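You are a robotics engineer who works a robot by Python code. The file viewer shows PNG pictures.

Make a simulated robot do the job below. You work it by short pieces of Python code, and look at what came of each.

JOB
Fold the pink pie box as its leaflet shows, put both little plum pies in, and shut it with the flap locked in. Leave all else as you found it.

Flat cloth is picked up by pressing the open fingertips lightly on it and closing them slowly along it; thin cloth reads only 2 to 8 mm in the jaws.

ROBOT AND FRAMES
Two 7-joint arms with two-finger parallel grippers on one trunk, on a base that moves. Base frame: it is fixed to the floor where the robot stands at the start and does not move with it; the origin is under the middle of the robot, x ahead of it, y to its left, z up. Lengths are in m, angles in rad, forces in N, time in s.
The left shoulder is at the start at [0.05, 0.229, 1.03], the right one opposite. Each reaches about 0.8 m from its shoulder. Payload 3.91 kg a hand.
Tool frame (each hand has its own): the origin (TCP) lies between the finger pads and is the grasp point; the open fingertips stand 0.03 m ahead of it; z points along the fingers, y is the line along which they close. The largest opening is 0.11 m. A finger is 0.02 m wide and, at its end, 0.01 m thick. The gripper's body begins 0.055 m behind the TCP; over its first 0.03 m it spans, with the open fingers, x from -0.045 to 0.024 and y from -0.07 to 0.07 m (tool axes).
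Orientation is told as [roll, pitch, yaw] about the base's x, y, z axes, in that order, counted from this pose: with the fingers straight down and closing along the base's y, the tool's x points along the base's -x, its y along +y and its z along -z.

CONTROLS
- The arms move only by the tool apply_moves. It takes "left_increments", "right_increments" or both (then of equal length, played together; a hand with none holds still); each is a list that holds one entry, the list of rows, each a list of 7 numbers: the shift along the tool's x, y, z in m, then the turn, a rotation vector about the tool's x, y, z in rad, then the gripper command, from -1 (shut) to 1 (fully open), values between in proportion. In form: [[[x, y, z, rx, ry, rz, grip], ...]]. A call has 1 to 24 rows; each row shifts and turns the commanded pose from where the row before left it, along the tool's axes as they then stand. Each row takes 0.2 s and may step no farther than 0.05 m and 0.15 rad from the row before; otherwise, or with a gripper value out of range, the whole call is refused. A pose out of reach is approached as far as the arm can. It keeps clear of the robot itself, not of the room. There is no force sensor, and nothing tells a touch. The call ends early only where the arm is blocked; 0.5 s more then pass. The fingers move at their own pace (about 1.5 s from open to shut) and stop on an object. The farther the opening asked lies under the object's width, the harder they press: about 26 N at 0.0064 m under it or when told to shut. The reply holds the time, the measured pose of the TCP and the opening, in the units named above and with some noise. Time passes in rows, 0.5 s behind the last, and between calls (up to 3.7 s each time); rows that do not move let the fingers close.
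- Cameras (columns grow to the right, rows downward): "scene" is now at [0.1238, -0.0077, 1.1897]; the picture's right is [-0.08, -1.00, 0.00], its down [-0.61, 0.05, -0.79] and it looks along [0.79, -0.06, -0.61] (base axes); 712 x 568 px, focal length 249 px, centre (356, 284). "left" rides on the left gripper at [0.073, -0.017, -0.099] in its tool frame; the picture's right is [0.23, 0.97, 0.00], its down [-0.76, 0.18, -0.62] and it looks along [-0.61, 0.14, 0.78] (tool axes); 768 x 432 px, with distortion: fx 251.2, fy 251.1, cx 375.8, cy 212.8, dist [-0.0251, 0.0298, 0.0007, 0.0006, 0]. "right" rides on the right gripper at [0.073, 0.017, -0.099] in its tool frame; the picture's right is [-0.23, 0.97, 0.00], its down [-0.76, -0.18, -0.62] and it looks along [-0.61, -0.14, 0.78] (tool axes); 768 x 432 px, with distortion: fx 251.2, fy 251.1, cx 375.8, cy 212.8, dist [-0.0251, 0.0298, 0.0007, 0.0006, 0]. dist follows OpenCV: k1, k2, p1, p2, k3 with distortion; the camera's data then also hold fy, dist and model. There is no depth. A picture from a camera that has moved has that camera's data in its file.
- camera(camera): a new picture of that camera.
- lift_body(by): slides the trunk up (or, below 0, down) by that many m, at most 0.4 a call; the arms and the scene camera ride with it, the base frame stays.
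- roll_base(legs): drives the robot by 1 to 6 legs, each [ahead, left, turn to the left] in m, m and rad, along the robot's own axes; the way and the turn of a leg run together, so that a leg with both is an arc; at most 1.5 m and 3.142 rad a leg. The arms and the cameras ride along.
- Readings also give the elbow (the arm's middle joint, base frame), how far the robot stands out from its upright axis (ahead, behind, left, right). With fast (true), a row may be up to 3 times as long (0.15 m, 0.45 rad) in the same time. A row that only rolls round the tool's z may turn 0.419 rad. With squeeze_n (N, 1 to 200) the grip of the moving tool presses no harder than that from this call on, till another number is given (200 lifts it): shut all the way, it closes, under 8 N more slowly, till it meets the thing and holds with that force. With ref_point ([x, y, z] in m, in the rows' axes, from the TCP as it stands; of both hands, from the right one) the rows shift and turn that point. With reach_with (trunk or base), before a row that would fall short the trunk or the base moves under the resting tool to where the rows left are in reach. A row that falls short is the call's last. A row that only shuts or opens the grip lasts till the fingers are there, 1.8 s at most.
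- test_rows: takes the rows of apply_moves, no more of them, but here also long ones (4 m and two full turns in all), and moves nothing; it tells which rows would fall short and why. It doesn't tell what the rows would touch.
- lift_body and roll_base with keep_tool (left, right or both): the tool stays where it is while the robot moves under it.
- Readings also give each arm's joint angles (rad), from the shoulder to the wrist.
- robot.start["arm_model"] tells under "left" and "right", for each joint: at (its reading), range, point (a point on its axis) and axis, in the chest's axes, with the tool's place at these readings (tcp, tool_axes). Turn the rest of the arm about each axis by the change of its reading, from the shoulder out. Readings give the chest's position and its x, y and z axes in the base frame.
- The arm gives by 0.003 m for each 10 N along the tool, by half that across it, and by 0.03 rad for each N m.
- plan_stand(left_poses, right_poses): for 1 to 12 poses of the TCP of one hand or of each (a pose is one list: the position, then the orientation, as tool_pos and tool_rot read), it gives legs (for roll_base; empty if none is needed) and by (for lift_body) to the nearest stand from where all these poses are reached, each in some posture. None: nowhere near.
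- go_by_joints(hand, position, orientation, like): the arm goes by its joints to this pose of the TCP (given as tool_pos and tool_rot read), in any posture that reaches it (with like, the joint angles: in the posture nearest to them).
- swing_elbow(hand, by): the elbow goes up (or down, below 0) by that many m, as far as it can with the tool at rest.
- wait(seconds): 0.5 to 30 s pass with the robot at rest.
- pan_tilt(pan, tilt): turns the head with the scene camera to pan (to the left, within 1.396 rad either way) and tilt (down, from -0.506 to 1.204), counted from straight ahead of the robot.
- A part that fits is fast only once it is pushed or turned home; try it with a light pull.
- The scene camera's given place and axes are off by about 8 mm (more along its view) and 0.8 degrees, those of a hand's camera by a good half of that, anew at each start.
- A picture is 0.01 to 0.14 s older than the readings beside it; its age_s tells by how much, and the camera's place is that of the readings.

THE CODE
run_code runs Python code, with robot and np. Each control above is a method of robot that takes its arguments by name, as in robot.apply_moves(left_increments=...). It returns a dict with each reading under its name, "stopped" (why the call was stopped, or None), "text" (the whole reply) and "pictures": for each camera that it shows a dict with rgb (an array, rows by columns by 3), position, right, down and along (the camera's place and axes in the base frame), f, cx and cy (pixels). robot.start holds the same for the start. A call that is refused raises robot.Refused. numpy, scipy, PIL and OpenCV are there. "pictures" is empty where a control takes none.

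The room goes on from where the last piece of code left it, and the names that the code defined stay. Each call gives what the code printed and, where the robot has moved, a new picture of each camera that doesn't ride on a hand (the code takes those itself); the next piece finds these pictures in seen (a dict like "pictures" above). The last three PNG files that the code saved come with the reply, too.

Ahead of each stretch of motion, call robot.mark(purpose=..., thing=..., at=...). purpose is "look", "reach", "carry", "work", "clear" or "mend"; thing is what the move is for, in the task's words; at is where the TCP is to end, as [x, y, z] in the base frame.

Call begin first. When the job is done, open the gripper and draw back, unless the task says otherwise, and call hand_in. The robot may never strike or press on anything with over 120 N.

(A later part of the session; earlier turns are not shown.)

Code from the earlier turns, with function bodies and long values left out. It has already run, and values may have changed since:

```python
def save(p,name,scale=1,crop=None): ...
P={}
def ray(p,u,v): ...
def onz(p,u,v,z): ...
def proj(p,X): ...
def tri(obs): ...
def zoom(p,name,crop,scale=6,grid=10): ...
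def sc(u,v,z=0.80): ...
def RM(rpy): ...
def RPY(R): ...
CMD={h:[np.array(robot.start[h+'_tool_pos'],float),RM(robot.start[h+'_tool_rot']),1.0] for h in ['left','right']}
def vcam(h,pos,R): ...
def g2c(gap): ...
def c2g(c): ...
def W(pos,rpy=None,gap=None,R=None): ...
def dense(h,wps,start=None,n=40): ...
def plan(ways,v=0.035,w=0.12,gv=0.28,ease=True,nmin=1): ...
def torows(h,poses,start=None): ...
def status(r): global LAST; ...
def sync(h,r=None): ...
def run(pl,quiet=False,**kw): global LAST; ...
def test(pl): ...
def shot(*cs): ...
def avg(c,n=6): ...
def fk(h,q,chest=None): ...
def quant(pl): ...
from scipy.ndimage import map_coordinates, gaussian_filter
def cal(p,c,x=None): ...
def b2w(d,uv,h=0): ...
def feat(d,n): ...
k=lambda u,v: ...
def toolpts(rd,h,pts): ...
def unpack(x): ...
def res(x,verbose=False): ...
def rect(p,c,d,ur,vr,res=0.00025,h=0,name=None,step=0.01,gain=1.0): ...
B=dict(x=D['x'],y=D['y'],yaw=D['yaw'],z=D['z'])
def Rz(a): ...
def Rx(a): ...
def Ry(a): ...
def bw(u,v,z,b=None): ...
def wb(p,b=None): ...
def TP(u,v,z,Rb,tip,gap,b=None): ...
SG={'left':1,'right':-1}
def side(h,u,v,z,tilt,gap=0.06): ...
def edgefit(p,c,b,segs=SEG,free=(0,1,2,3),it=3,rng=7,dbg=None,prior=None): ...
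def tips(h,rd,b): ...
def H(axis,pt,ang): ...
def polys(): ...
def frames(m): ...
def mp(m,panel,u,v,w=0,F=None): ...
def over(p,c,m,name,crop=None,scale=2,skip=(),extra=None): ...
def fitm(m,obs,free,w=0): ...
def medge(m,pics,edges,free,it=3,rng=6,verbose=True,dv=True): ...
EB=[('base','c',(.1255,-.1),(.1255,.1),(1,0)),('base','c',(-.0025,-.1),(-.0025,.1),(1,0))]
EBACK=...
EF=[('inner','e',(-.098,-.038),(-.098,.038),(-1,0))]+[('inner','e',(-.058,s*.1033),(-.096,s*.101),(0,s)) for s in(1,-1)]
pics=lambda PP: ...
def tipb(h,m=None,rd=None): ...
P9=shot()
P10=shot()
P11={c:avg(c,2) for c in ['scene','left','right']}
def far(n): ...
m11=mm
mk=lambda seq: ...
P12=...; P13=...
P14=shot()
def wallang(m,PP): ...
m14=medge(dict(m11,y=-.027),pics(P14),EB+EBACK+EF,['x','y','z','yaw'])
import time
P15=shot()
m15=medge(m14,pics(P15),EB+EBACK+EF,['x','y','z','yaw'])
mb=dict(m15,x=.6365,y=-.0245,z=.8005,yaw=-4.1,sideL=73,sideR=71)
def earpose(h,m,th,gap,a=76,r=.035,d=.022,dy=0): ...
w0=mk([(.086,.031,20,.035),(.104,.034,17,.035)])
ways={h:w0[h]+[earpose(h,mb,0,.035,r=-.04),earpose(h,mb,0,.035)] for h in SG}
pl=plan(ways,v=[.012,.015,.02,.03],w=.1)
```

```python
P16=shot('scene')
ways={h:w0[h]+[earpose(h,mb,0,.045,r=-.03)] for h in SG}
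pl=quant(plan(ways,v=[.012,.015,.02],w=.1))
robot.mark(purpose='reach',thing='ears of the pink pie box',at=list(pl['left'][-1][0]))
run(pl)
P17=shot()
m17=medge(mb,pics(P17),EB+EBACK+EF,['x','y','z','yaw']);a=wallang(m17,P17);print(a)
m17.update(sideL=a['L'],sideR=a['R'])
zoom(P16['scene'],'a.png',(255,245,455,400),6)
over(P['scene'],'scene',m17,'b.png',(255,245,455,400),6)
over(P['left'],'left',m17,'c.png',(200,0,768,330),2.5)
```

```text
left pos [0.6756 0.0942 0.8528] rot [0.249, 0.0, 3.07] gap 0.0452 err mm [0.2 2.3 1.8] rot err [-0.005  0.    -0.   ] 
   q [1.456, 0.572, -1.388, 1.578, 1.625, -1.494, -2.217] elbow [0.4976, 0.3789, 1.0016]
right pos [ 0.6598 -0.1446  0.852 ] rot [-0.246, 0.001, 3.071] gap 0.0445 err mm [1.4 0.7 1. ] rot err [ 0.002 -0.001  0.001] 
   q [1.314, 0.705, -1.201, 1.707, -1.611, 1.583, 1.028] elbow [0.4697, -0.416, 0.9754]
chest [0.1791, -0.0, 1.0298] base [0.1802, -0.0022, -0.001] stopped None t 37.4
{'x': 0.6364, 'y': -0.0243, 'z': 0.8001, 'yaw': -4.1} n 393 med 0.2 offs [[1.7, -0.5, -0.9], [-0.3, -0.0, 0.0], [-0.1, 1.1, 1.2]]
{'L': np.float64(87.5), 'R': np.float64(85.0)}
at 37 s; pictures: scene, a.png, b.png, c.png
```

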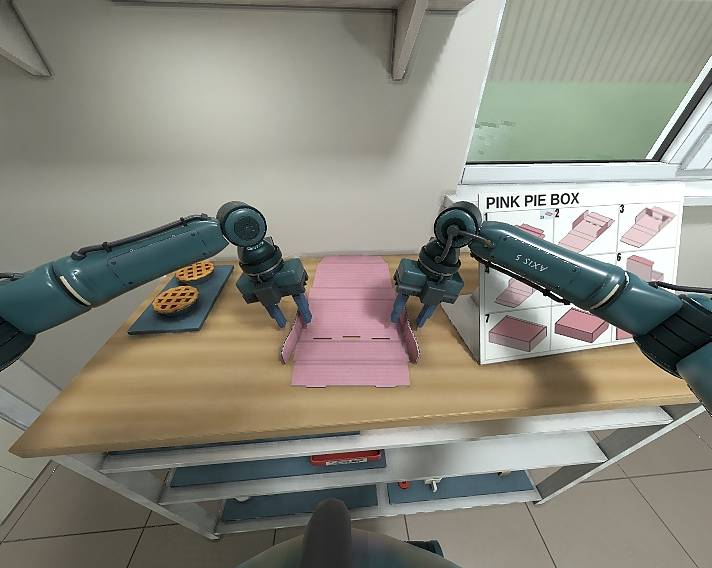

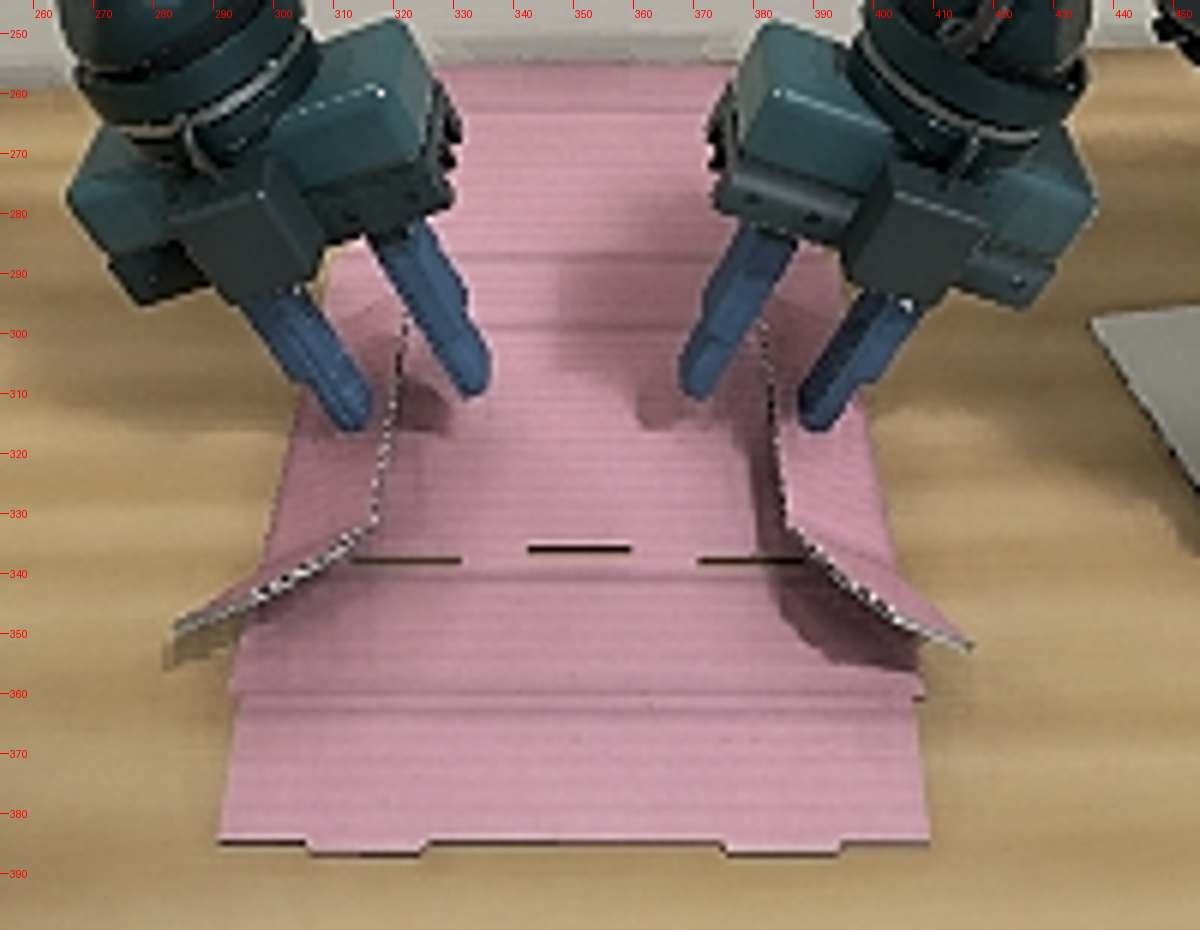

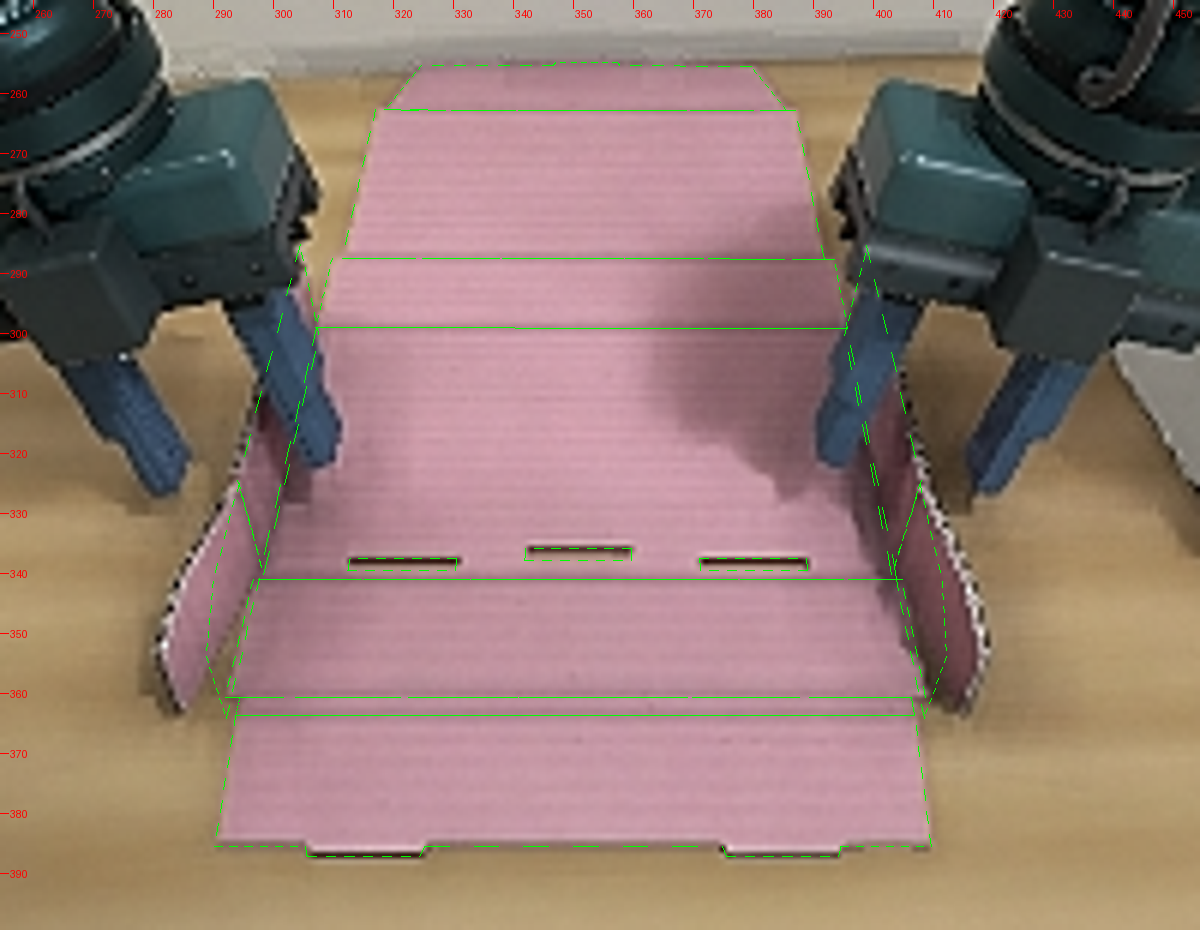

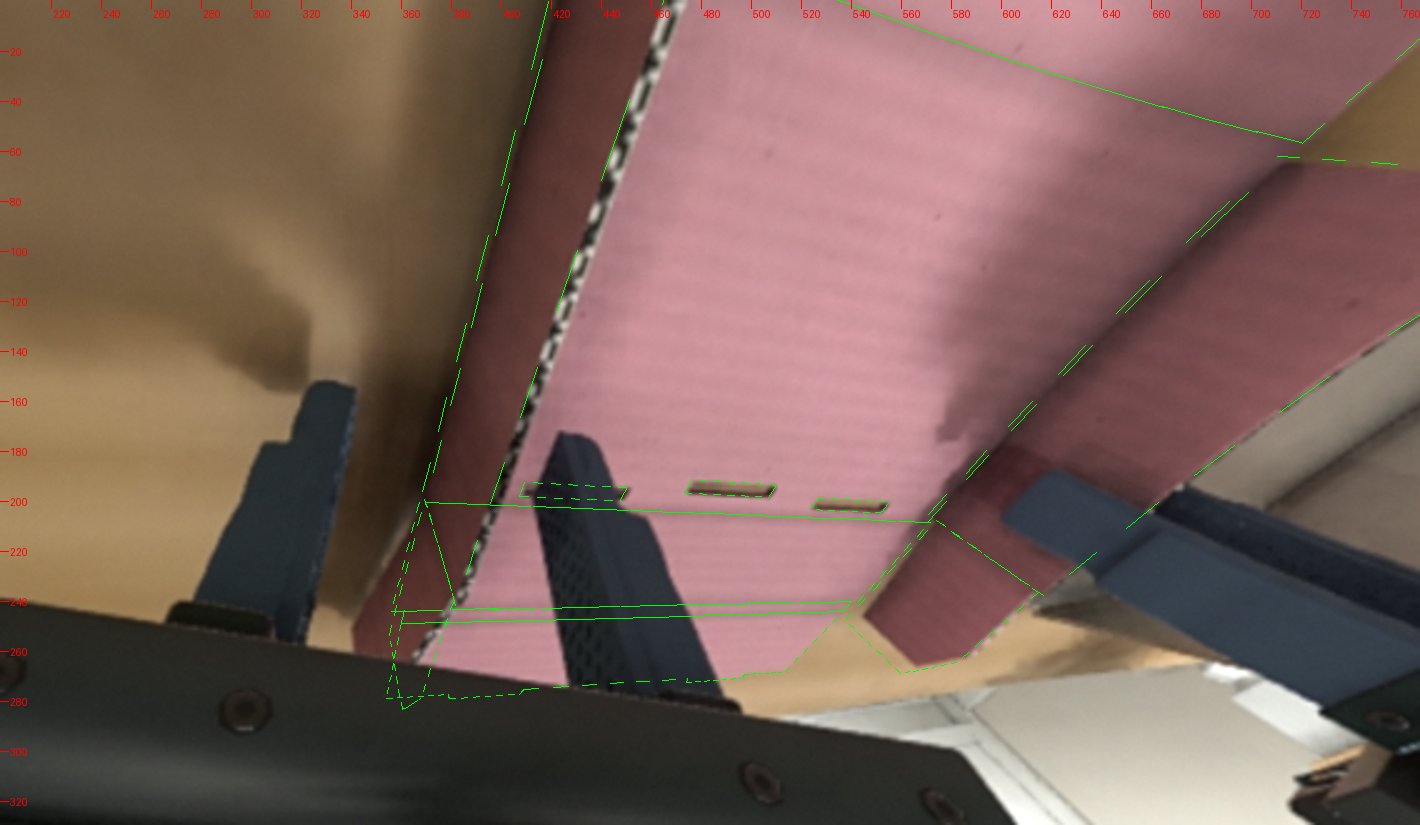

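```python
s16=P16['scene'];z6=lambda x,y:(255+x/6-.5,245+y/6-.5)
m16=fitm(dict(m17,sideL=150,sideR=150,earL=-35,earR=-30),[(s16,'scene','sideL',.0005,.1517,*z6(376,521)),(s16,'scene','sideR',.0005,-.1517,*z6(786,524)),(s16,'scene','earL',-.058,.110,*z6(175,630)),(s16,'scene','earR',-.058,-.110,*z6(973,648))],['sideL','sideR','earL','earR'])
s17=P17['scene'];z25=lambda x,y:(200+x/2.5-.5,y/2.5-.5)
m17=fitm(dict(m17,earL=-12,earR=-10),[(s17,'scene','earL',-.058,.110,*z6(181,712)),(s17,'scene','earR',-.058,-.110,*z6(963,714)),(s17,'scene','earL',-.058,.140,*z6(162,672)),(s17,'scene','earR',-.058,-.140,*z6(986,672)),(P17['left'],'left','earR',-.058,-.110,*z25(864,617)),(P17['left'],'left','earL',-.058,.110,*z25(352,620))],['earL','earR'])
mb=dict(m17)
A0=82
for th in (135,150):
    t={h:[earpose(h,mb,-10,.03,a=A0)]+[earpose(h,mb,a,.03,a=A0-6*np.sin(np.radians(min(a,90)))) for a in np.linspace(0,th,16)] for h in SG}
    print(th,end=' ');test(t)
over(P['scene'],'scene',m17,'b.png',(255,245,455,400),6)
over(P['right'],'right',m17,'c.png',(0,0,568,330),2.5)
```

```text
{'sideL': 151.7, 'sideR': 148.5, 'earL': -34.3, 'earR': -29.1} res [-0.6, 1.3, 0.1, 0.1, -0.2, 0.1, -0.0, -0.0]
{'earL': -13.2, 'earR': -11.7} res [0.4, 0.7, -0.2, 0.6, -0.1, -2.9, 0.0, -2.6, 0.1, -0.0, -0.3, 4.7]
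135 17 rows; every row is in reach
150 17 rows; right hand would fall short: row 16, 17 (row 16: joint 3, 7 at its end (1 is at the shoulder); short by 0.002 m and 0.087 rad; another posture of the arm reaches the last pose; with reach_with the robot looks for a place from which the rows are in reach)
at 37 s; pictures: scene, b.png, c.png
```

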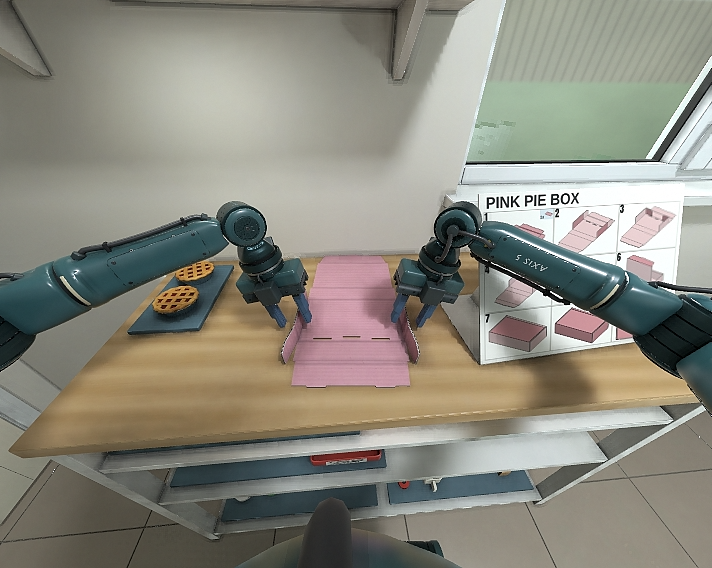

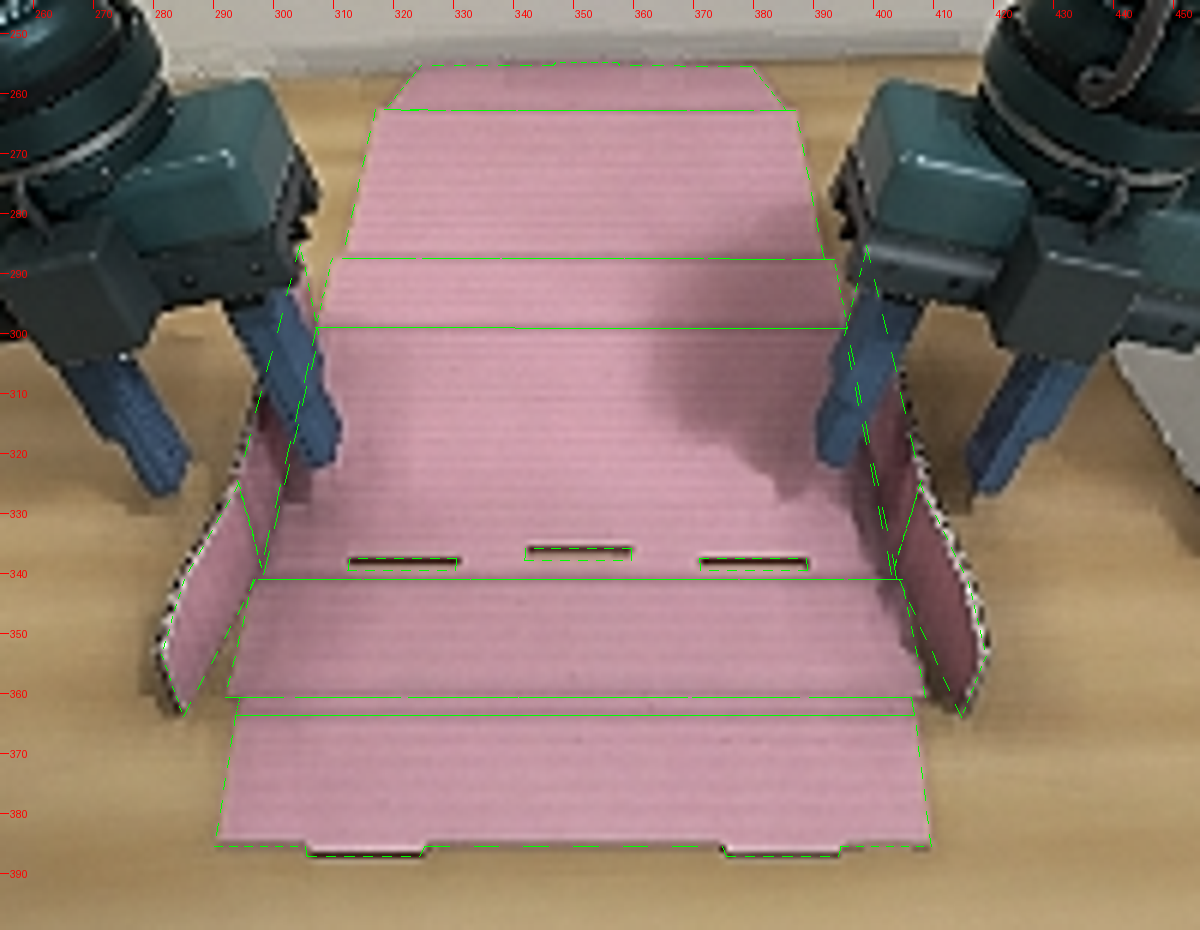

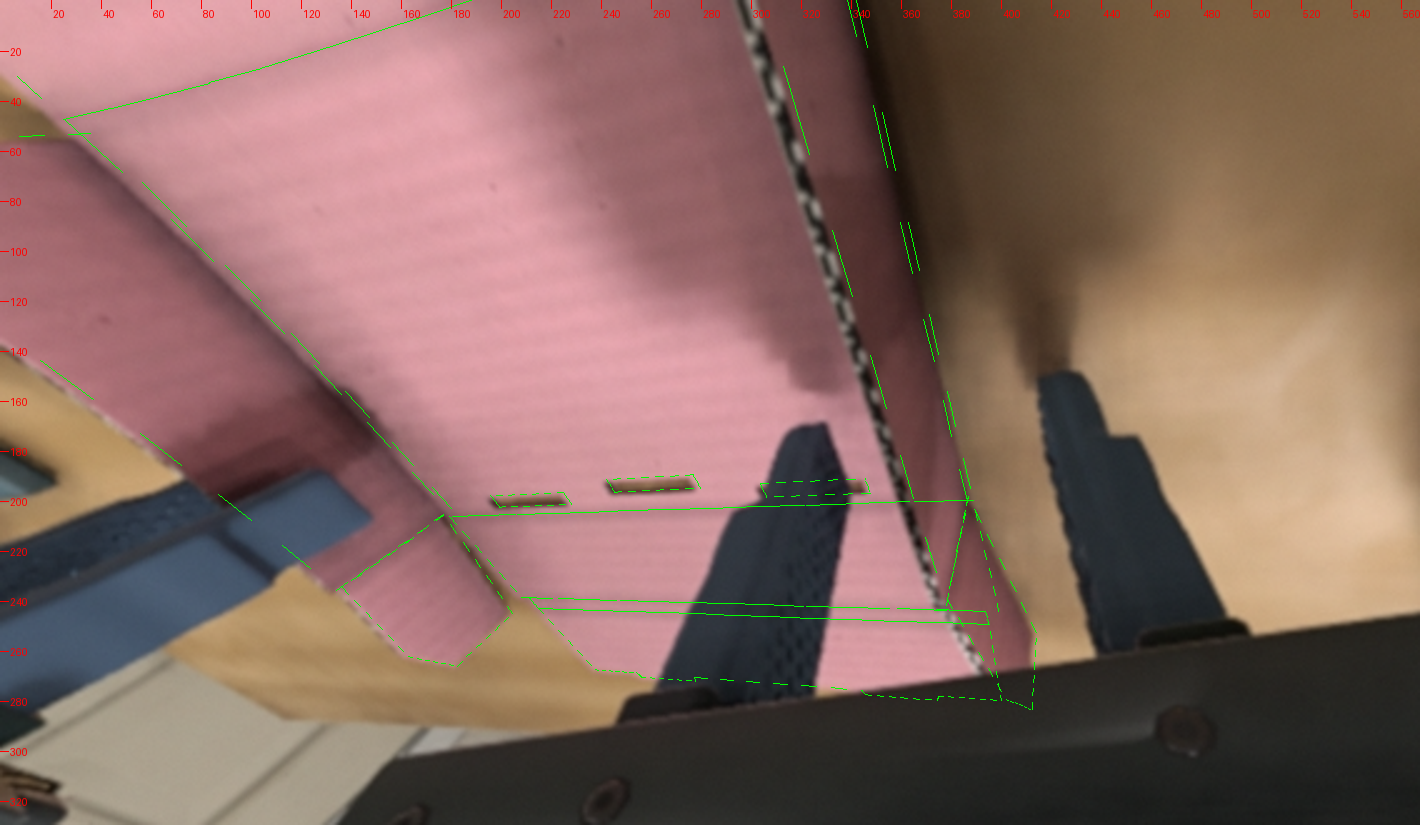

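```python
A0=81
EP=lambda h,th,gap,**k_:earpose(h,mb,th,gap,a=A0,dy=(-.001 if h=='left' else 0),**k_)
pl=quant(plan({h:[EP(h,-5,.045,r=.0,d=.021),EP(h,-11,.022,d=.020)] for h in SG},v=.022,gv=.22))
for h in SG: pl[h].append((*pl[h][-1][:2],-1.0))
robot.mark(purpose='reach',thing='ears of the pink pie box',at=list(pl['left'][-1][0]))
run(pl,squeeze_n=10)
P18=shot()
save(P['left'],'l.png',1.5);save(P['right'],'r.png',1.5)
over(P['scene'],'scene',dict(mb,sideL=A0,sideR=A0,earL=-11,earR=-11),'b.png',(255,245,455,400),6)
```

```text
left pos [0.6103 0.0976 0.8501] rot [0.153, 0.028, 2.877] gap 0.0019 err mm [-1.   0.1  1.6] rot err [ 0.002  0.001 -0.003] 
   q [1.484, 0.649, -1.436, 1.859, 1.592, -1.529, -2.197] elbow [0.4891, 0.3985, 1.0117]
right pos [ 0.5947 -0.1425  0.8489] rot [-0.152, 0.028, -3.024] gap 0.0021 err mm [ 0.7 -0.2  0.4] rot err [-0.002  0.002 -0.   ] 
   q [1.33, 0.773, -1.25, 1.974, -1.621, 1.63, 1.045] elbow [0.4583, -0.4316, 0.9792]
chest [0.1788, -0.0009, 1.0298] base [0.1802, -0.0022, -0.001] stopped None t 40.0
at 40 s; pictures: scene, l.png, r.png, b.png
```

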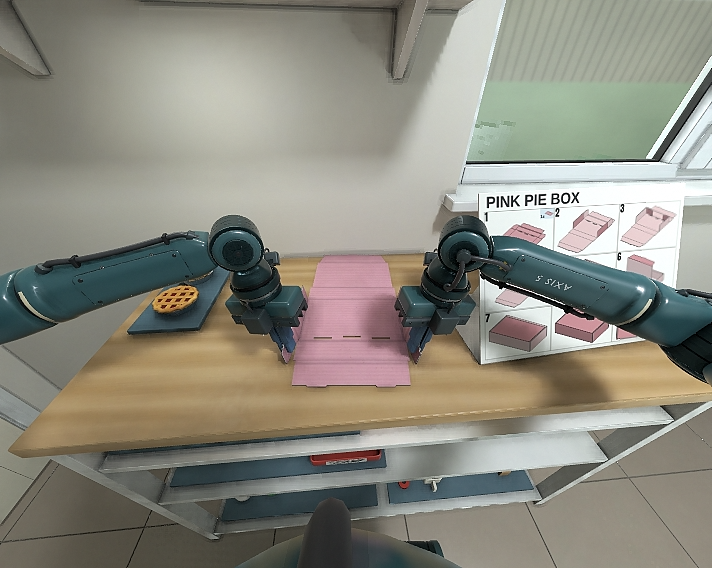

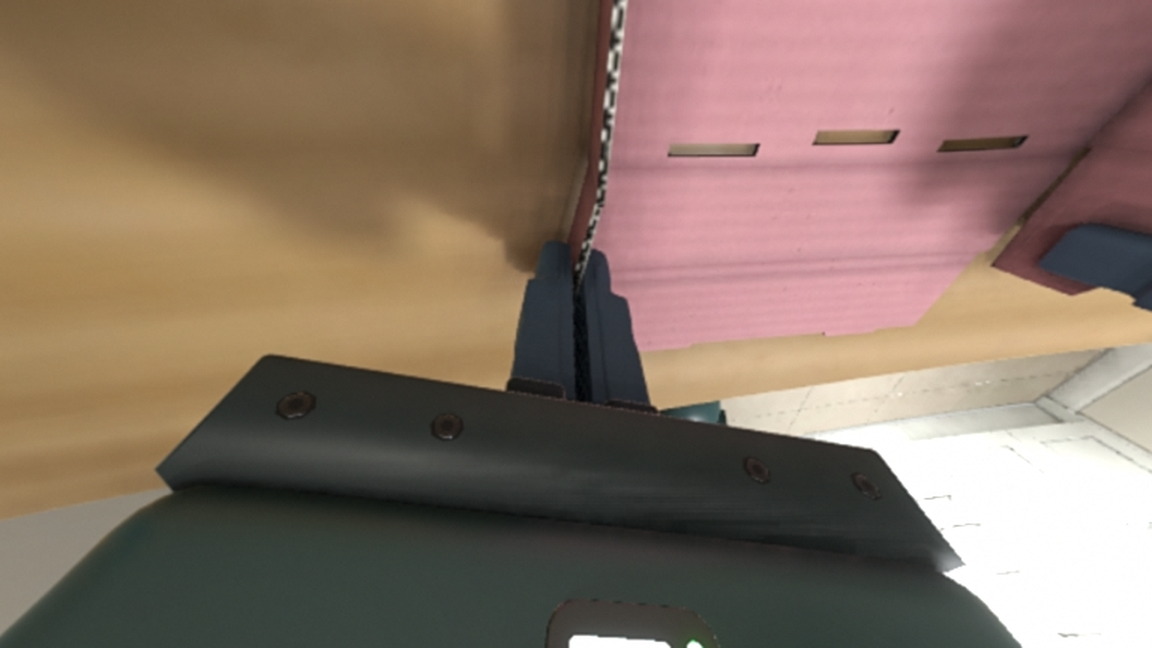

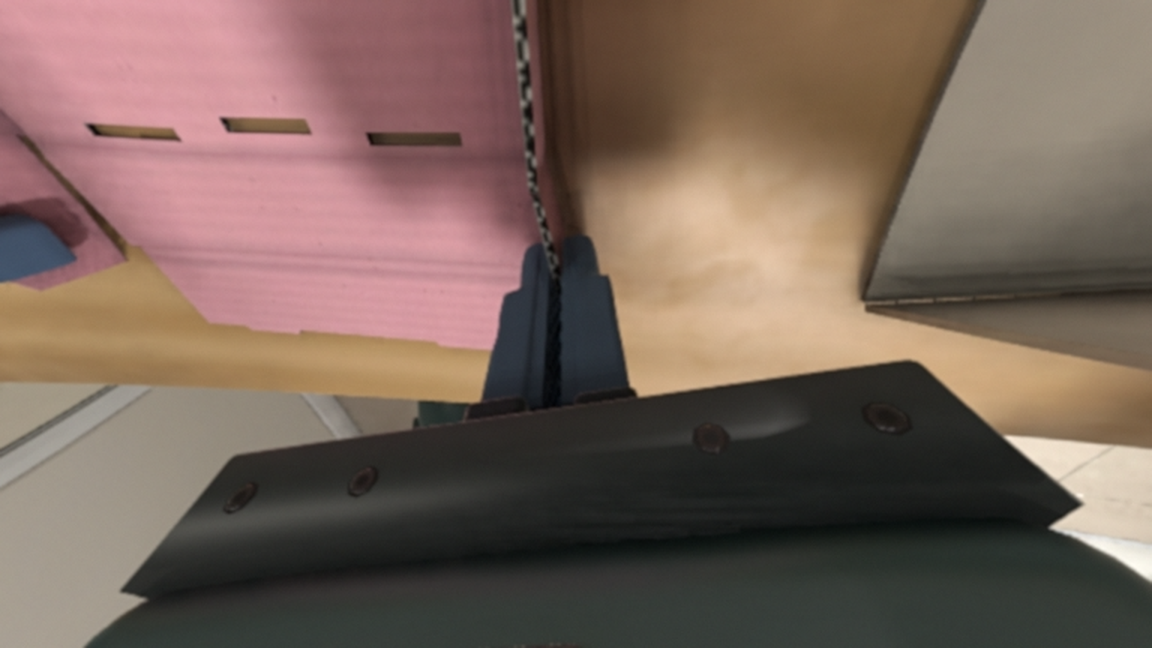

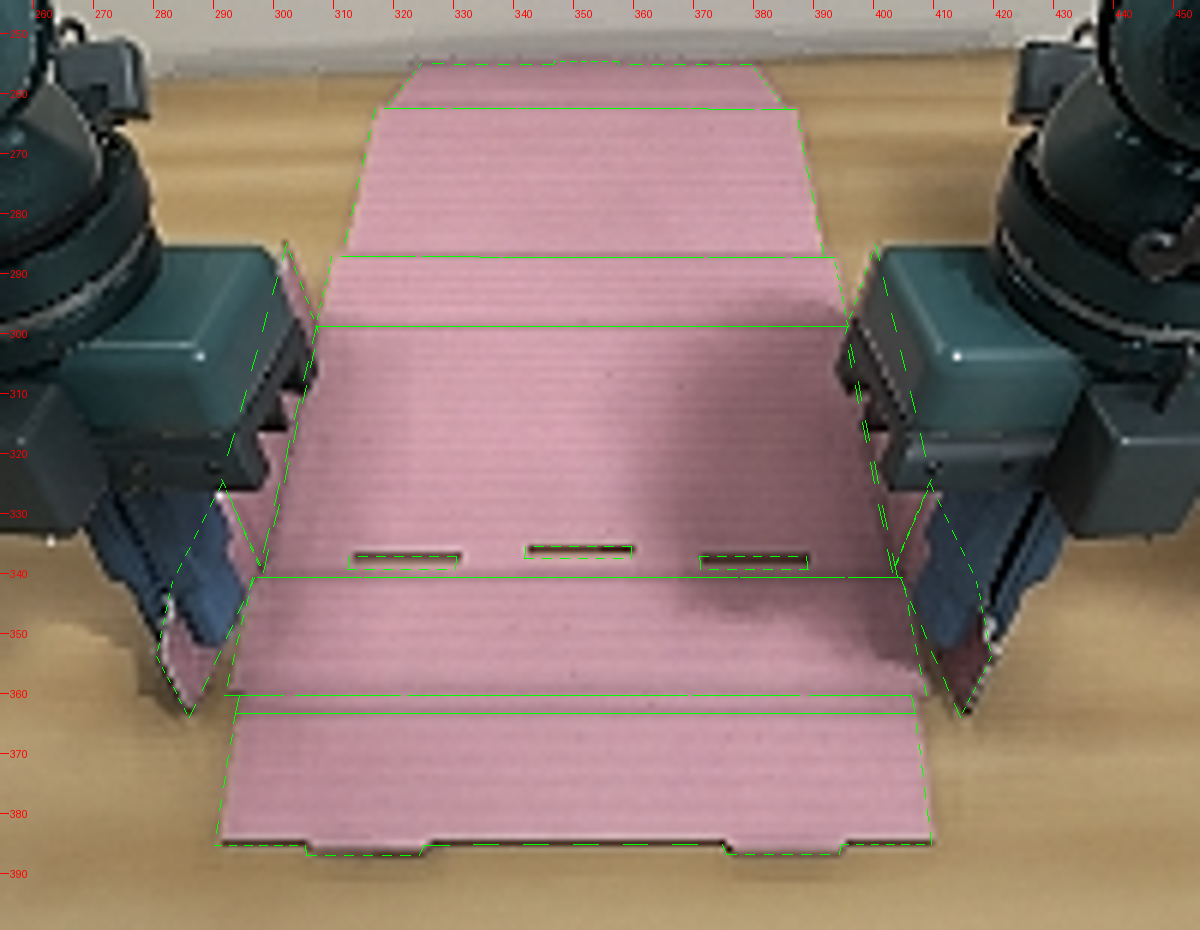

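```python
def ease(a,b,n):
    w=np.ones(n);w[0]=w[-1]=.5;return a+(b-a)*np.cumsum(w)/w.sum()
pl={h:[(*EP(h,a,0,d=.020)[:2],-1.0) for a in ease(-11,126,19)] for h in SG}
r=test(pl)
if 'short' not in r['text']:
    robot.mark(purpose='work',thing='ears of the pink pie box',at=list(pl['left'][-1][0]))
    run(pl)
    P19=shot()
    save(P['left'],'l.png',1.5);save(P['right'],'r.png',1.5)
    over(P['scene'],'scene',dict(mb,sideL=A0,sideR=A0,earL=126,earR=126),'b.png',(255,245,455,400),6)
```

```text
19 rows; every row is in reach
left pos [0.6634 0.0586 0.8553] rot [-0.097, -0.131, -1.008] gap 0.0022 err mm [-0.2 -0.5  1.4] rot err [-0.006  0.001 -0.   ] 
   q [1.515, 0.463, -1.457, 1.574, 1.604, -1.518, 0.098] elbow [0.5148, 0.3471, 1.0191]
right pos [ 0.653  -0.1124  0.8541] rot [0.088, -0.127, 0.864] gap 0.0022 err mm [ 1.8 -0.6  0.2] rot err [-0.003 -0.004 -0.001] 
   q [2.251, 0.321, -2.499, 1.705, -0.747, 0.833, 3.026] elbow [0.4672, -0.3174, 1.2083]
chest [0.178, -0.0, 1.0319] base [0.1801, -0.0023, -0.001] stopped None t 45.3
at 45 s; pictures: scene, l.png, r.png, b.png
```

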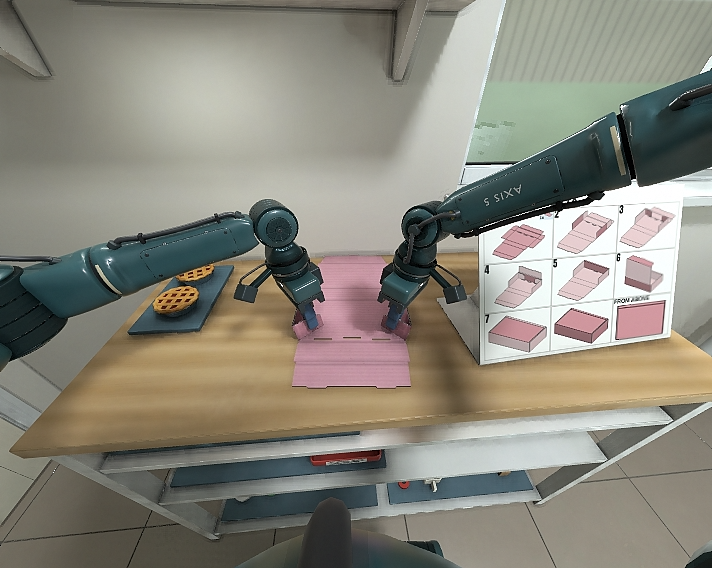

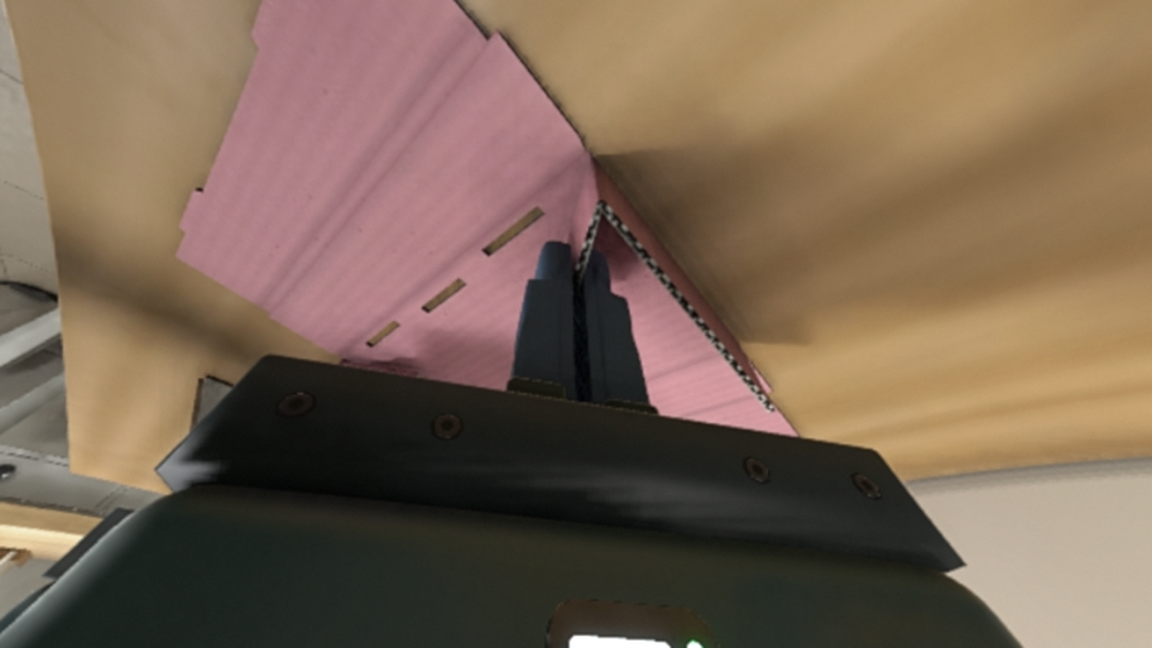

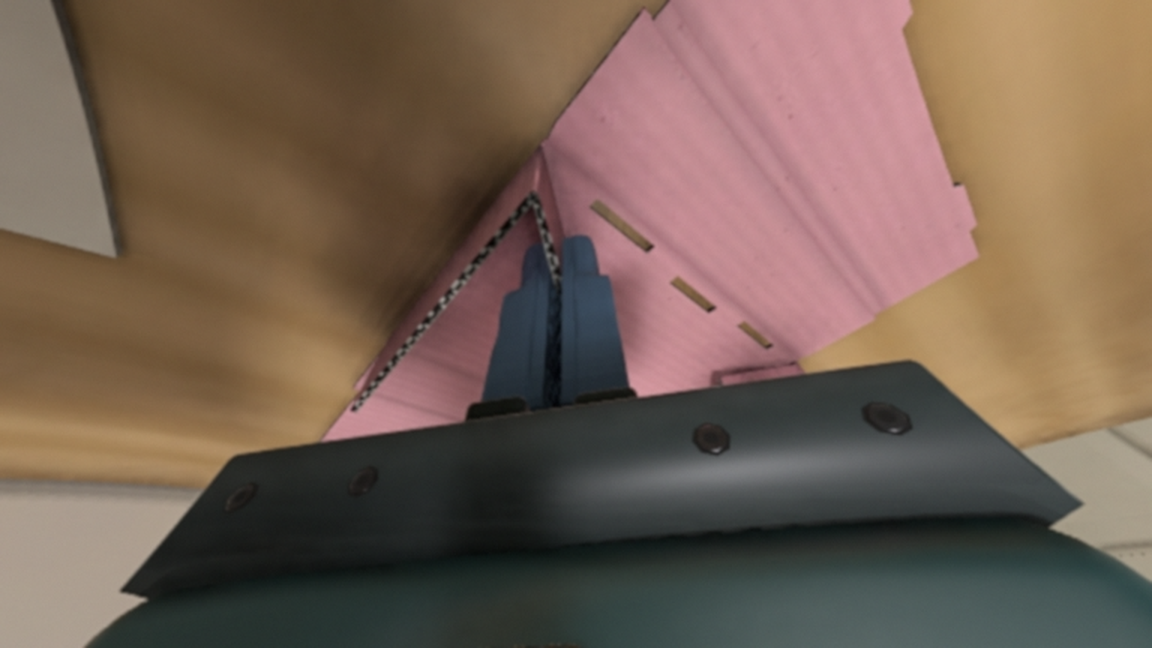

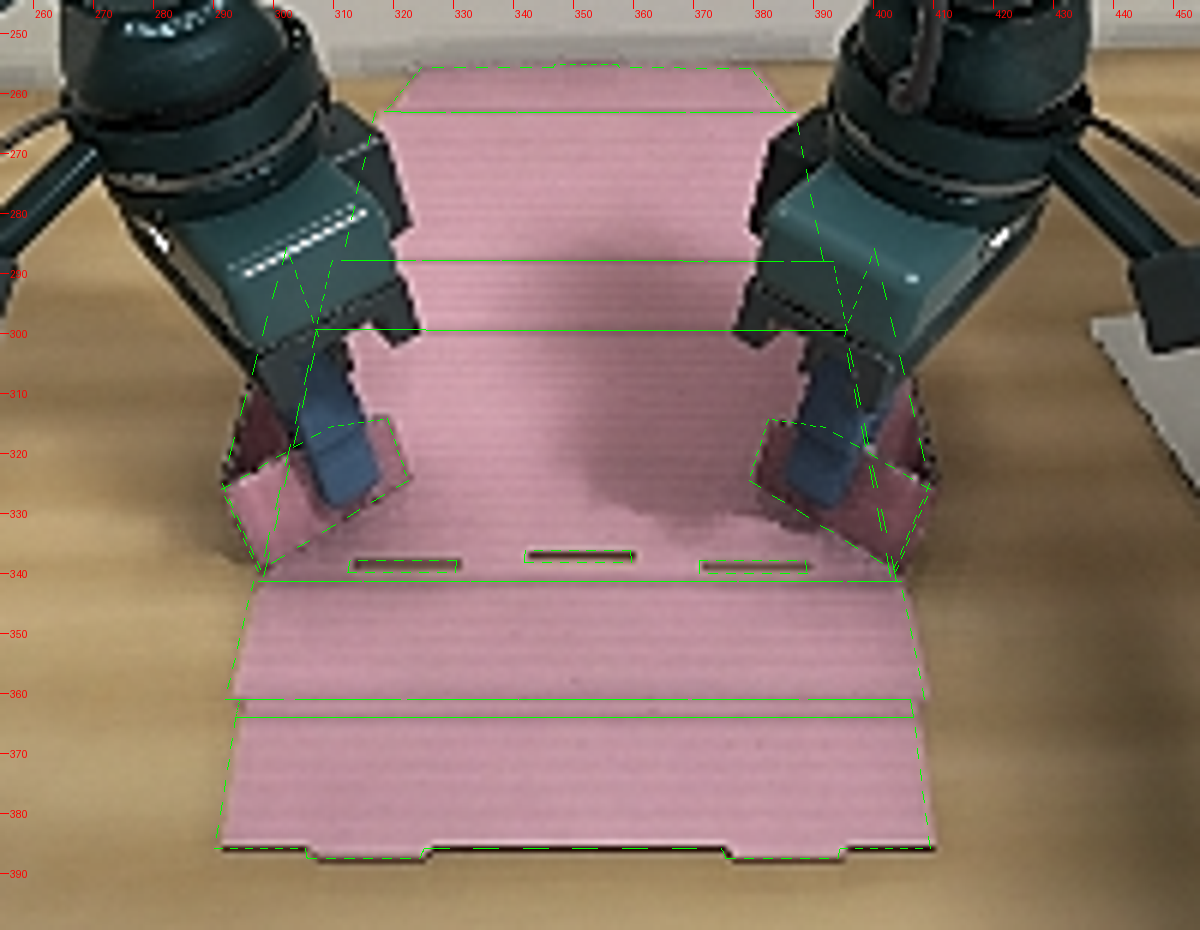

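```python
open('sim2d.py','w').write('''
import numpy as np
from scipy.optimize import minimize
# planar quasi-static chain (mm, N, deg); capsule links, rounded-box fingers on springs
def finger(side,gap,rr=2.0):
    # core polygon in tool (y,z up from the tip), inflated by rr
    y0=gap/2
    pts=[(y0+rr,rr),(y0+10-rr,rr),(y0+10-rr,19),(y0+14.5-rr,20),(y0+16-rr,85),(y0+rr,85)]
    return np.array([(side*a,b) for a,b in pts])
def segd(p,a,b):
    d=b-a;t=np.clip(((p-a)*d).sum(-1)/(d*d).sum(-1),0,1);return t
class Sim:
    def __init__(s,root,a0,sgn,L,k,alpha=.58,thy=12,mu=1.,muc=.6,rr=1.2,kx=1.3,kz=3.,statics=(),stop=None,th=None,tmax=None):
        s.root=np.array(root,float);s.a0=a0;s.sgn=sgn;s.L=np.array(L,float);s.k=np.array(k,float);s.al=alpha;s.thy=thy;s.mu=mu;s.muc=muc;s.rr=rr
        s.K=np.array([kx,kz]);s.x=np.zeros(5);s.tmax=np.zeros(3);s.statics=[np.array(q,float) for q in statics];s.stop=stop;s.pose=None;s.kc=25.
        if th is not None: s.x[:3]=th
        if tmax is not None: s.tmax[:]=tmax
    def rest(s,tm): return np.maximum(0,s.al*(tm-s.thy))
    def joints(s,x):
        a=np.radians(s.a0+s.sgn*np.cumsum(x[:3]));return np.vstack([s.root,s.root+np.cumsum(s.L[:,None]*np.stack([np.cos(a),np.sin(a)],1),0)])
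    def segs(s,x,pose):
        u,z,p,g=pose;c,sn=np.cos(np.radians(p)),np.sin(np.radians(p));R=np.array([[c,-sn],[sn,c]]);A=[];B=[];T=[]
        for sd in (1,-1):
            P=finger(sd,g,s.rr)@R.T+[u+x[3],z+x[4]];A.append(P);B.append(np.roll(P,-1,0));T+=[sd]*len(P)
        for q in s.statics: A.append(q[:1]);B.append(q[1:]);T.append(0)
        return np.vstack(A),np.vstack(B),np.array(T)
    def pairs(s,x,pose):
        J=s.joints(x);A,B,T=s.segs(x,pose);n=len(A)
        # chain vertices against segments, segment vertices against links
        i,j=np.meshgrid(np.arange(1,4),np.arange(n),indexing='ij');i=i.ravel();j=j.ravel();t=segd(J[i],A[j],B[j])
        l,j2=np.meshgrid(np.arange(3),np.arange(n),indexing='ij');l=l.ravel();j2=j2.ravel();t2=segd(A[j2],J[l],J[l+1])
        li=np.r_[i-1,l];lt=np.r_[np.ones(len(i)),t2];sj=np.r_[j,j2];st=np.r_[t,np.zeros(len(l))]
        return li,lt,sj,st,J,A,B,T
    def rel(s,J,A,B,li,lt,sj,st): return J[li]+(J[li+1]-J[li])*lt[:,None]-A[sj]-(B[sj]-A[sj])*st[:,None]
    def step(s,pose):
        pose=np.array(pose,float);old=s.pose if s.pose is not None else pose;x0=s.x.copy();J0=s.joints(x0);A0,B0,_=s.segs(x0,old);x=x0.copy()
        r0=s.rest(s.tmax);tm=np.maximum(s.tmax,s.thy)
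        def pen(x,po):
            li,lt,sj,st,J,A,B,T=s.pairs(x,po);d=s.rel(J,A,B,li,lt,sj,st);dist=np.linalg.norm(d,axis=1);rad=1.15+np.where(T[sj]!=0,s.rr,1.15)
            return np.maximum(0,rad-dist),d/dist[:,None],(li,lt,sj,st),J,A,B,T
        p,n,idx,J,A,B,T=pen(x0,old)
        for it in range(2):
            act=p>0;N=s.kc*p[act]*np.where(T[idx[2][act]]!=0,s.mu,s.muc);tg=n[act][:,::-1]*[1,-1];ia=[q[act] for q in idx];rel0=s.rel(J0,A0,B0,*ia)
            def E(x):
                th=x[:3];e=.5*s.k*(th-r0)**2-.5*s.k*s.al*np.maximum(0,th-tm)**2;e=e.sum()*np.pi/180+.5*(s.K*x[3:]**2).sum()+.02*((x-x0)**2).sum()
                p,n,_,J,A,B,T=pen(x,pose);e+=.5*s.kc*(p**2).sum()+.5*s.kc*(np.minimum(0,J[1:,1])**2).sum()
                if s.stop: e+=5*max(0,th[0]-s.stop)**2
                if len(N): sl=((s.rel(J,A,B,*ia)-rel0)*tg).sum(1);e+=(N*np.sqrt(sl*sl+.0004)).sum()
                return e
            x=minimize(E,x,method='L-BFGS-B',bounds=[(a-b,a+b) for a,b in zip(x0,[1.5,3,3,1,1])],options=dict(maxiter=30,eps=1e-5)).x
            p,n,idx,J,A,B,T=pen(x,pose)
        s.x=x;s.pose=pose;s.tmax=np.maximum(s.tmax,x[:3]);a=p>1e-3
        s.con=sorted({('FSN'[1-T[j]],int(l),int(t*s.L[l])) for l,t,j in zip(idx[0][a],idx[1][a],idx[2][a])})
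    def go(s,pose,ds=.7,verbose=True):
        pose=np.array(pose,float)
        if s.pose is None: s.step(pose)
        p0=s.pose.copy();n=max(1,int(np.abs((pose-p0)*[1,1,.6,.5]).max()/ds)+1);fm=0
        for i in range(1,n+1): s.step(p0+(pose-p0)*i/n);fm=max(fm,np.linalg.norm(s.K*s.x[3:]))
        if verbose: print(pose.round(0),'th',s.x[:3].round(0),'abs',s.x[:3].sum().round(0),'edge',s.joints(s.x)[3].round(0),'F',(-s.K*s.x[3:]).round(1),'max %.0f'%fm,s.con)
''')
import importlib,sys,os; sys.path.insert(0,os.getcwd()); import sim2d; importlib.reload(sim2d)
def cen(u,z,p,g,y):  # pose from a tip point at tool offset y; p>0: wrist toward the robot
    return (u-y*np.cos(np.radians(p)),z-y*np.sin(np.radians(p)),p,g)
def front(**k_): return sim2d.Sim((-2.5,0),180,-1,[46,6.5,43],[5.5]*3,statics=[[(.5,42.5),(.5,5)]],**k_)
t0=time.time()
s=front()
for q in [(-101,-1.15,4),(-96,-1.15,4),(-95,8,7),(-91,22,12),(-83,38,15),(-70,54,15)]: s.go(cen(*q,40,-20))
print(s.rest(s.tmax),s.joints(s.rest(s.tmax)),time.time()-t0)
```

```text
[-81.   0.   4.  40.] th [0. 0. 0.] abs 0.0 edge [-98.   0.] F [-0. -0.] max 0 []
[-76.   0.   4.  40.] th [ 0. -0.  0.] abs -0.0 edge [-98.  -0.] F [ 3.9 -0. ] max 4 [('N', 2, 43)]
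[-75.  10.   7.  40.] th [3. 3. 3.] abs 9.0 edge [-97.   9.] F [ 4.4 -0.3] max 4 [('N', 2, 43)]
[-71.  26.  12.  40.] th [6. 9. 9.] abs 24.0 edge [-94.  23.] F [ 5.  -0.9] max 5 [('N', 2, 43)]
[-64.  43.  15.  40.] th [ 9. 18. 16.] abs 43.0 edge [-85.  40.] F [ 3.9 -1.3] max 5 [('N', 2, 43)]
[-51.  59.  15.  40.] th [0. 6. 5.] abs 11.0 edge [-97.   9.] F [0. 0.] max 4 []
[0.21930171 6.10082206 4.7297059 ] [[ -2.5          0.        ]
 [-48.49966305   0.17606626]
 [-54.96015834   0.89160842]
 [-97.16297563   9.13310178]] 20.73353147506714
at 45 s; pictures: none, as the robot has not moved
```

```python
import shutil,multiprocessing as mpr; print(shutil.which('gcc'),shutil.which('cc'),os.cpu_count())
t0=time.time()
pathF=[(-104,.5,0,60,40),(-94,.5,0,60,40),(-91,14,6,60,40),(-82,32,12,60,40),(-62,56,15,60,40),(-33,73,15,60,40),(2,74,15,60,40),(26,66,15,60,40),(40,57,15,60,40),
       (30,50,15,46,23),(29,40,12,36,18),(26,26,8,32,16),(16,16,4,20,10),(5,13,0,7,3.5)]
for mu in (.6,1.2):
    print('mu',mu)
    s=front(mu=mu,th=[2,7,6],tmax=[15,24,22],rr=2.5)
    for q in pathF: s.go(cen(*q),ds=1.2)
print(time.time()-t0)
```

```text
None None 2
mu 0.6
[-144.    0.    0.   60.] th [2. 7. 6.] abs 15.0 edge [-97.  13.] F [-0.  0.] max 0 []
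[-134.    0.    0.   60.] th [-0.  9.  8.] abs 17.0 edge [-96.  13.] F [ 4.  -0.9] max 4 [('F', 2, 43)]
[-131.   10.    6.   60.] th [ 6. 12. 10.] abs 28.0 edge [-93.  27.] F [ 1.7 -0.2] max 4 [('F', 2, 43)]
[-121.   24.   12.   60.] th [14. 15. 13.] abs 43.0 edge [-84.  44.] F [1.  0.3] max 2 [('F', 2, 43)]
[-101.   46.   15.   60.] th [31. 18. 15.] abs 64.0 edge [-65.  68.] F [0.9 0.8] max 2 [('F', 2, 43)]
[-72.  63.  15.  60.] th [51. 21. 17.] abs 89.0 edge [-34.  85.] F [1.9 0.6] max 2 [('F', 2, 32)]
[-37.  64.  15.  60.] th [69. 32. 24.] abs 125.0 edge [ 7. 85.] F [ 2.7 -1.5] max 3 [('F', 2, 30)]
[-13.  56.  15.  60.] th [86. 37. 27.] abs 150.0 edge [35. 73.] F [ 2.7 -2.5] max 4 [('F', 2, 28)]
[ 1. 47. 15. 60.] th [91. 46. 33.] abs 170.0 edge [45. 58.] F [ 3.3 -3.7] max 5 [('F', 2, 27), ('S', 0, 42)]
[ 8. 44. 15. 46.] th [91. 50. 37.] abs 178.0 edge [46. 52.] F [ 1.9 -4.5] max 5 [('F', 2, 27)]
[11. 36. 12. 36.] th [91. 61. 45.] abs 196.0 edge [45. 37.] F [ 1.3 -6.1] max 6 [('F', 2, 26)]
[10. 24.  8. 32.] th [82. 74. 59.] abs 216.0 edge [32. 23.] F [ 1.4 -6.9] max 7 [('F', 2, 34), ('N', 0, 26)]
[ 6. 15.  4. 20.] th [86. 77. 80.] abs 244.0 edge [20.  9.] F [ 1.1 -6.7] max 7 [('F', 2, 31), ('N', 0, 19), ('N', 0, 46), ('S', 2, 4)]
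[ 2. 13.  0.  7.] th [89. 85. 97.] abs 271.0 edge [2. 4.] F [ 2.3 -3.9] max 5 [('F', 1, 6), ('F', 2, 29), ('N', 0, 16), ('N', 0, 46), ('S', 2, 4), ('S', 2, 43)]
mu 1.2
[-144.    0.    0.   60.] th [2. 7. 6.] abs 15.0 edge [-97.  13.] F [-0.  0.] max 0 []
[-134.    0.    0.   60.] th [-0.  9.  8.] abs 17.0 edge [-96.  13.] F [ 4.  -0.9] max 4 [('F', 2, 43)]
[-131.   10.    6.   60.] th [ 6. 12. 10.] abs 28.0 edge [-93.  26.] F [ 1.7 -0.2] max 4 [('F', 2, 43)]
[-121.   24.   12.   60.] th [14. 15. 13.] abs 43.0 edge [-84.  44.] F [1.1 0.3] max 2 [('F', 2, 43)]
[-101.   46.   15.   60.] th [31. 18. 15.] abs 64.0 edge [-65.  67.] F [1.  0.8] max 2 [('F', 2, 43)]
[-72.  63.  15.  60.] th [51. 21. 17.] abs 89.0 edge [-34.  85.] F [1.9 0.5] max 2 [('F', 2, 32)]
[-37.  64.  15.  60.] th [69. 32. 24.] abs 125.0 edge [ 7. 85.] F [ 2.6 -1.5] max 3 [('F', 2, 30)]
[-13.  56.  15.  60.] th [85. 38. 28.] abs 151.0 edge [35. 72.] F [ 2.7 -2.5] max 4 [('F', 2, 28)]
[ 1. 47. 15. 60.] th [91. 48. 30.] abs 169.0 edge [46. 59.] F [ 6.1 -3.2] max 7 [('F', 2, 25), ('S', 0, 42)]
[ 8. 44. 15. 46.] th [91. 52. 34.] abs 177.0 edge [47. 52.] F [ 4.5 -4.5] max 7 [('F', 2, 24), ('S', 0, 42)]
[11. 36. 12. 36.] th [91. 63. 42.] abs 196.0 edge [45. 37.] F [ 3.7 -7.1] max 8 [('F', 2, 23), ('S', 0, 42)]
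[10. 24.  8. 32.] th [91. 79. 52.] abs 222.0 edge [37. 19.] F [ 1.6 -9.5] max 10 [('F', 2, 26), ('S', 0, 42)]
[ 6. 15.  4. 20.] th [86. 90. 65.] abs 241.0 edge [22.  9.] F [  1.1 -13.1] max 13 [('F', 2, 28), ('N', 0, 21), ('N', 0, 46), ('S', 2, 3)]
[ 2. 13.  0.  7.] th [89. 99. 83.] abs 271.0 edge [2. 2.] F [ 2.4 -8.9] max 11 [('F', 1, 6), ('F', 2, 26), ('N', 0, 18), ('N', 0, 46), ('S', 2, 2)]
63.79754400253296
at 45 s; pictures: none, as the robot has not moved
```

```python
from scipy.spatial import cKDTree
def boxpts(lo,hi,st=.004):
    ax=[np.linspace(a,b,max(2,int((b-a)/st)+1)) for a,b in zip(lo,hi)];Gd=np.stack(np.meshgrid(*ax,indexing='ij'),-1).reshape(-1,3)
    return Gd[((Gd==np.array(lo))|(Gd==np.array(hi))).any(1)]
def handpts(h,pose,fingers=True):
    p,R,g=pose;g=c2g(g);cy=-.017*SG[h]
    parts=[boxpts([-.025,-.072,-.118],[.025,.072,-.055]),boxpts([-.047,-.021,-.105],[-.025,.021,-.055]),boxpts([.062,cy-.02,-.13],[.102,cy+.02,-.088])]
    a=np.linspace(0,6.28,60);parts+=[np.stack([r*np.cos(a),r*np.sin(a),np.full(60,z)],1) for z in np.arange(-.24,-.118,.005) for r in [.042 if z>-.15 else .056]]
    if fingers:
        for s in(1,-1):
            for t,z0,z1 in((.010,.01,.03),(.016,-.055,.01)):
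                q=boxpts([-.01,g/2,z0],[.01,g/2+t,z1],.003);q[:,1]*=s;parts.append(q)
    return p+np.vstack(parts)@R.T
from matplotlib.path import Path as MPath
def panelpts(m,names,st=.003):
    F=frames(m);out=[]
    for n in names:
        pg=np.array(polys()[n]);U,V=np.meshgrid(np.arange(pg[:,0].min(),pg[:,0].max()+1e-4,st),np.arange(pg[:,1].min(),pg[:,1].max()+1e-4,st));q=np.stack([U.ravel(),V.ravel()],1)
        q=np.vstack([q[MPath(pg).contains_points(q)]]+[a+(b-a)*np.linspace(0,1,60)[:,None] for a,b in zip(pg,np.roll(pg,-1,0))]);out.append(np.c_[q,np.zeros(len(q)),np.ones(len(q))]@F[n].T)
    return np.vstack(out)[:,:3]
LBL,LTL=np.array([.560,-.257,.80]),np.array([.746,-.2596,1.06])
LEAF=np.array([LBL+(LTL-LBL)*b+np.array([.02,-.4,0])*a for a in np.linspace(0,1,60) for b in np.linspace(0,1,70)])
def dmin(a,b): return round(1000*cKDTree(a).query(b)[0].min())
def BP(m,u,v,z,Rb,tip,gap):
    """tool point tip at box coords (mm, z from the base's mid-plane)"""
    T=frames(m)['base'];R=T[:3,:3]@Rb;return ((T@[u/1000,v/1000,z/1000,1])[:3]-R@(np.array(tip)/1000),R,g2c(gap/1000))
VW=-28
def fw(m,u,z,p,g,y,v=None):   # right hand, yaw 90: tool y = -u ; y is the offset toward +u
    return BP(m,u,VW if v is None else v,z,Ry(-np.radians(p))@RM([0,0,np.pi/2]),[0,-y,30],g)
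def hold(m,z,u=85,v=58,yaw=-135,tilt=15,g=0): return BP(m,u,v,z,Rx(-np.radians(tilt))@RM([0,0,np.radians(yaw)]),[0,0,30],g)
cfg=[(2,7,6),(0,9,8),(6,12,10),(14,15,13),(31,18,15),(51,21,17),(69,32,24),(86,37,27),(91,46,33),(91,50,37),(91,61,45),(86,76,56),(86,83,72),(89,90,91)]
for yaw in(-135,-112):
    HL=handpts('left',hold(mb,1,yaw=yaw))
    print(yaw,'sides',dmin(HL,panelpts(dict(mb,earL=90,earR=90),['sideL','earL'])))
    print([(dmin(HL,handpts('right',fw(mb,*q))),dmin(HL,panelpts(dict(mb,front=c[0],top=c[1],inner=c[2]),['inner']))) for q,c in zip(pathF,cfg)])
print([(dmin(LEAF,handpts('right',fw(mb,*q))),dmin(handpts('right',fw(mb,*q),False),panelpts(dict(mb,front=c[0],top=c[1],inner=c[2]),['inner']))) for q,c in zip(pathF,cfg)])
```

```text
Traceback (most recent call last):
  File "code38", line 14, in <module>
    from matplotlib.path import Path as MPath
ModuleNotFoundError: No module named 'matplotlib'
at 45 s; pictures: none, as the robot has not moved
```

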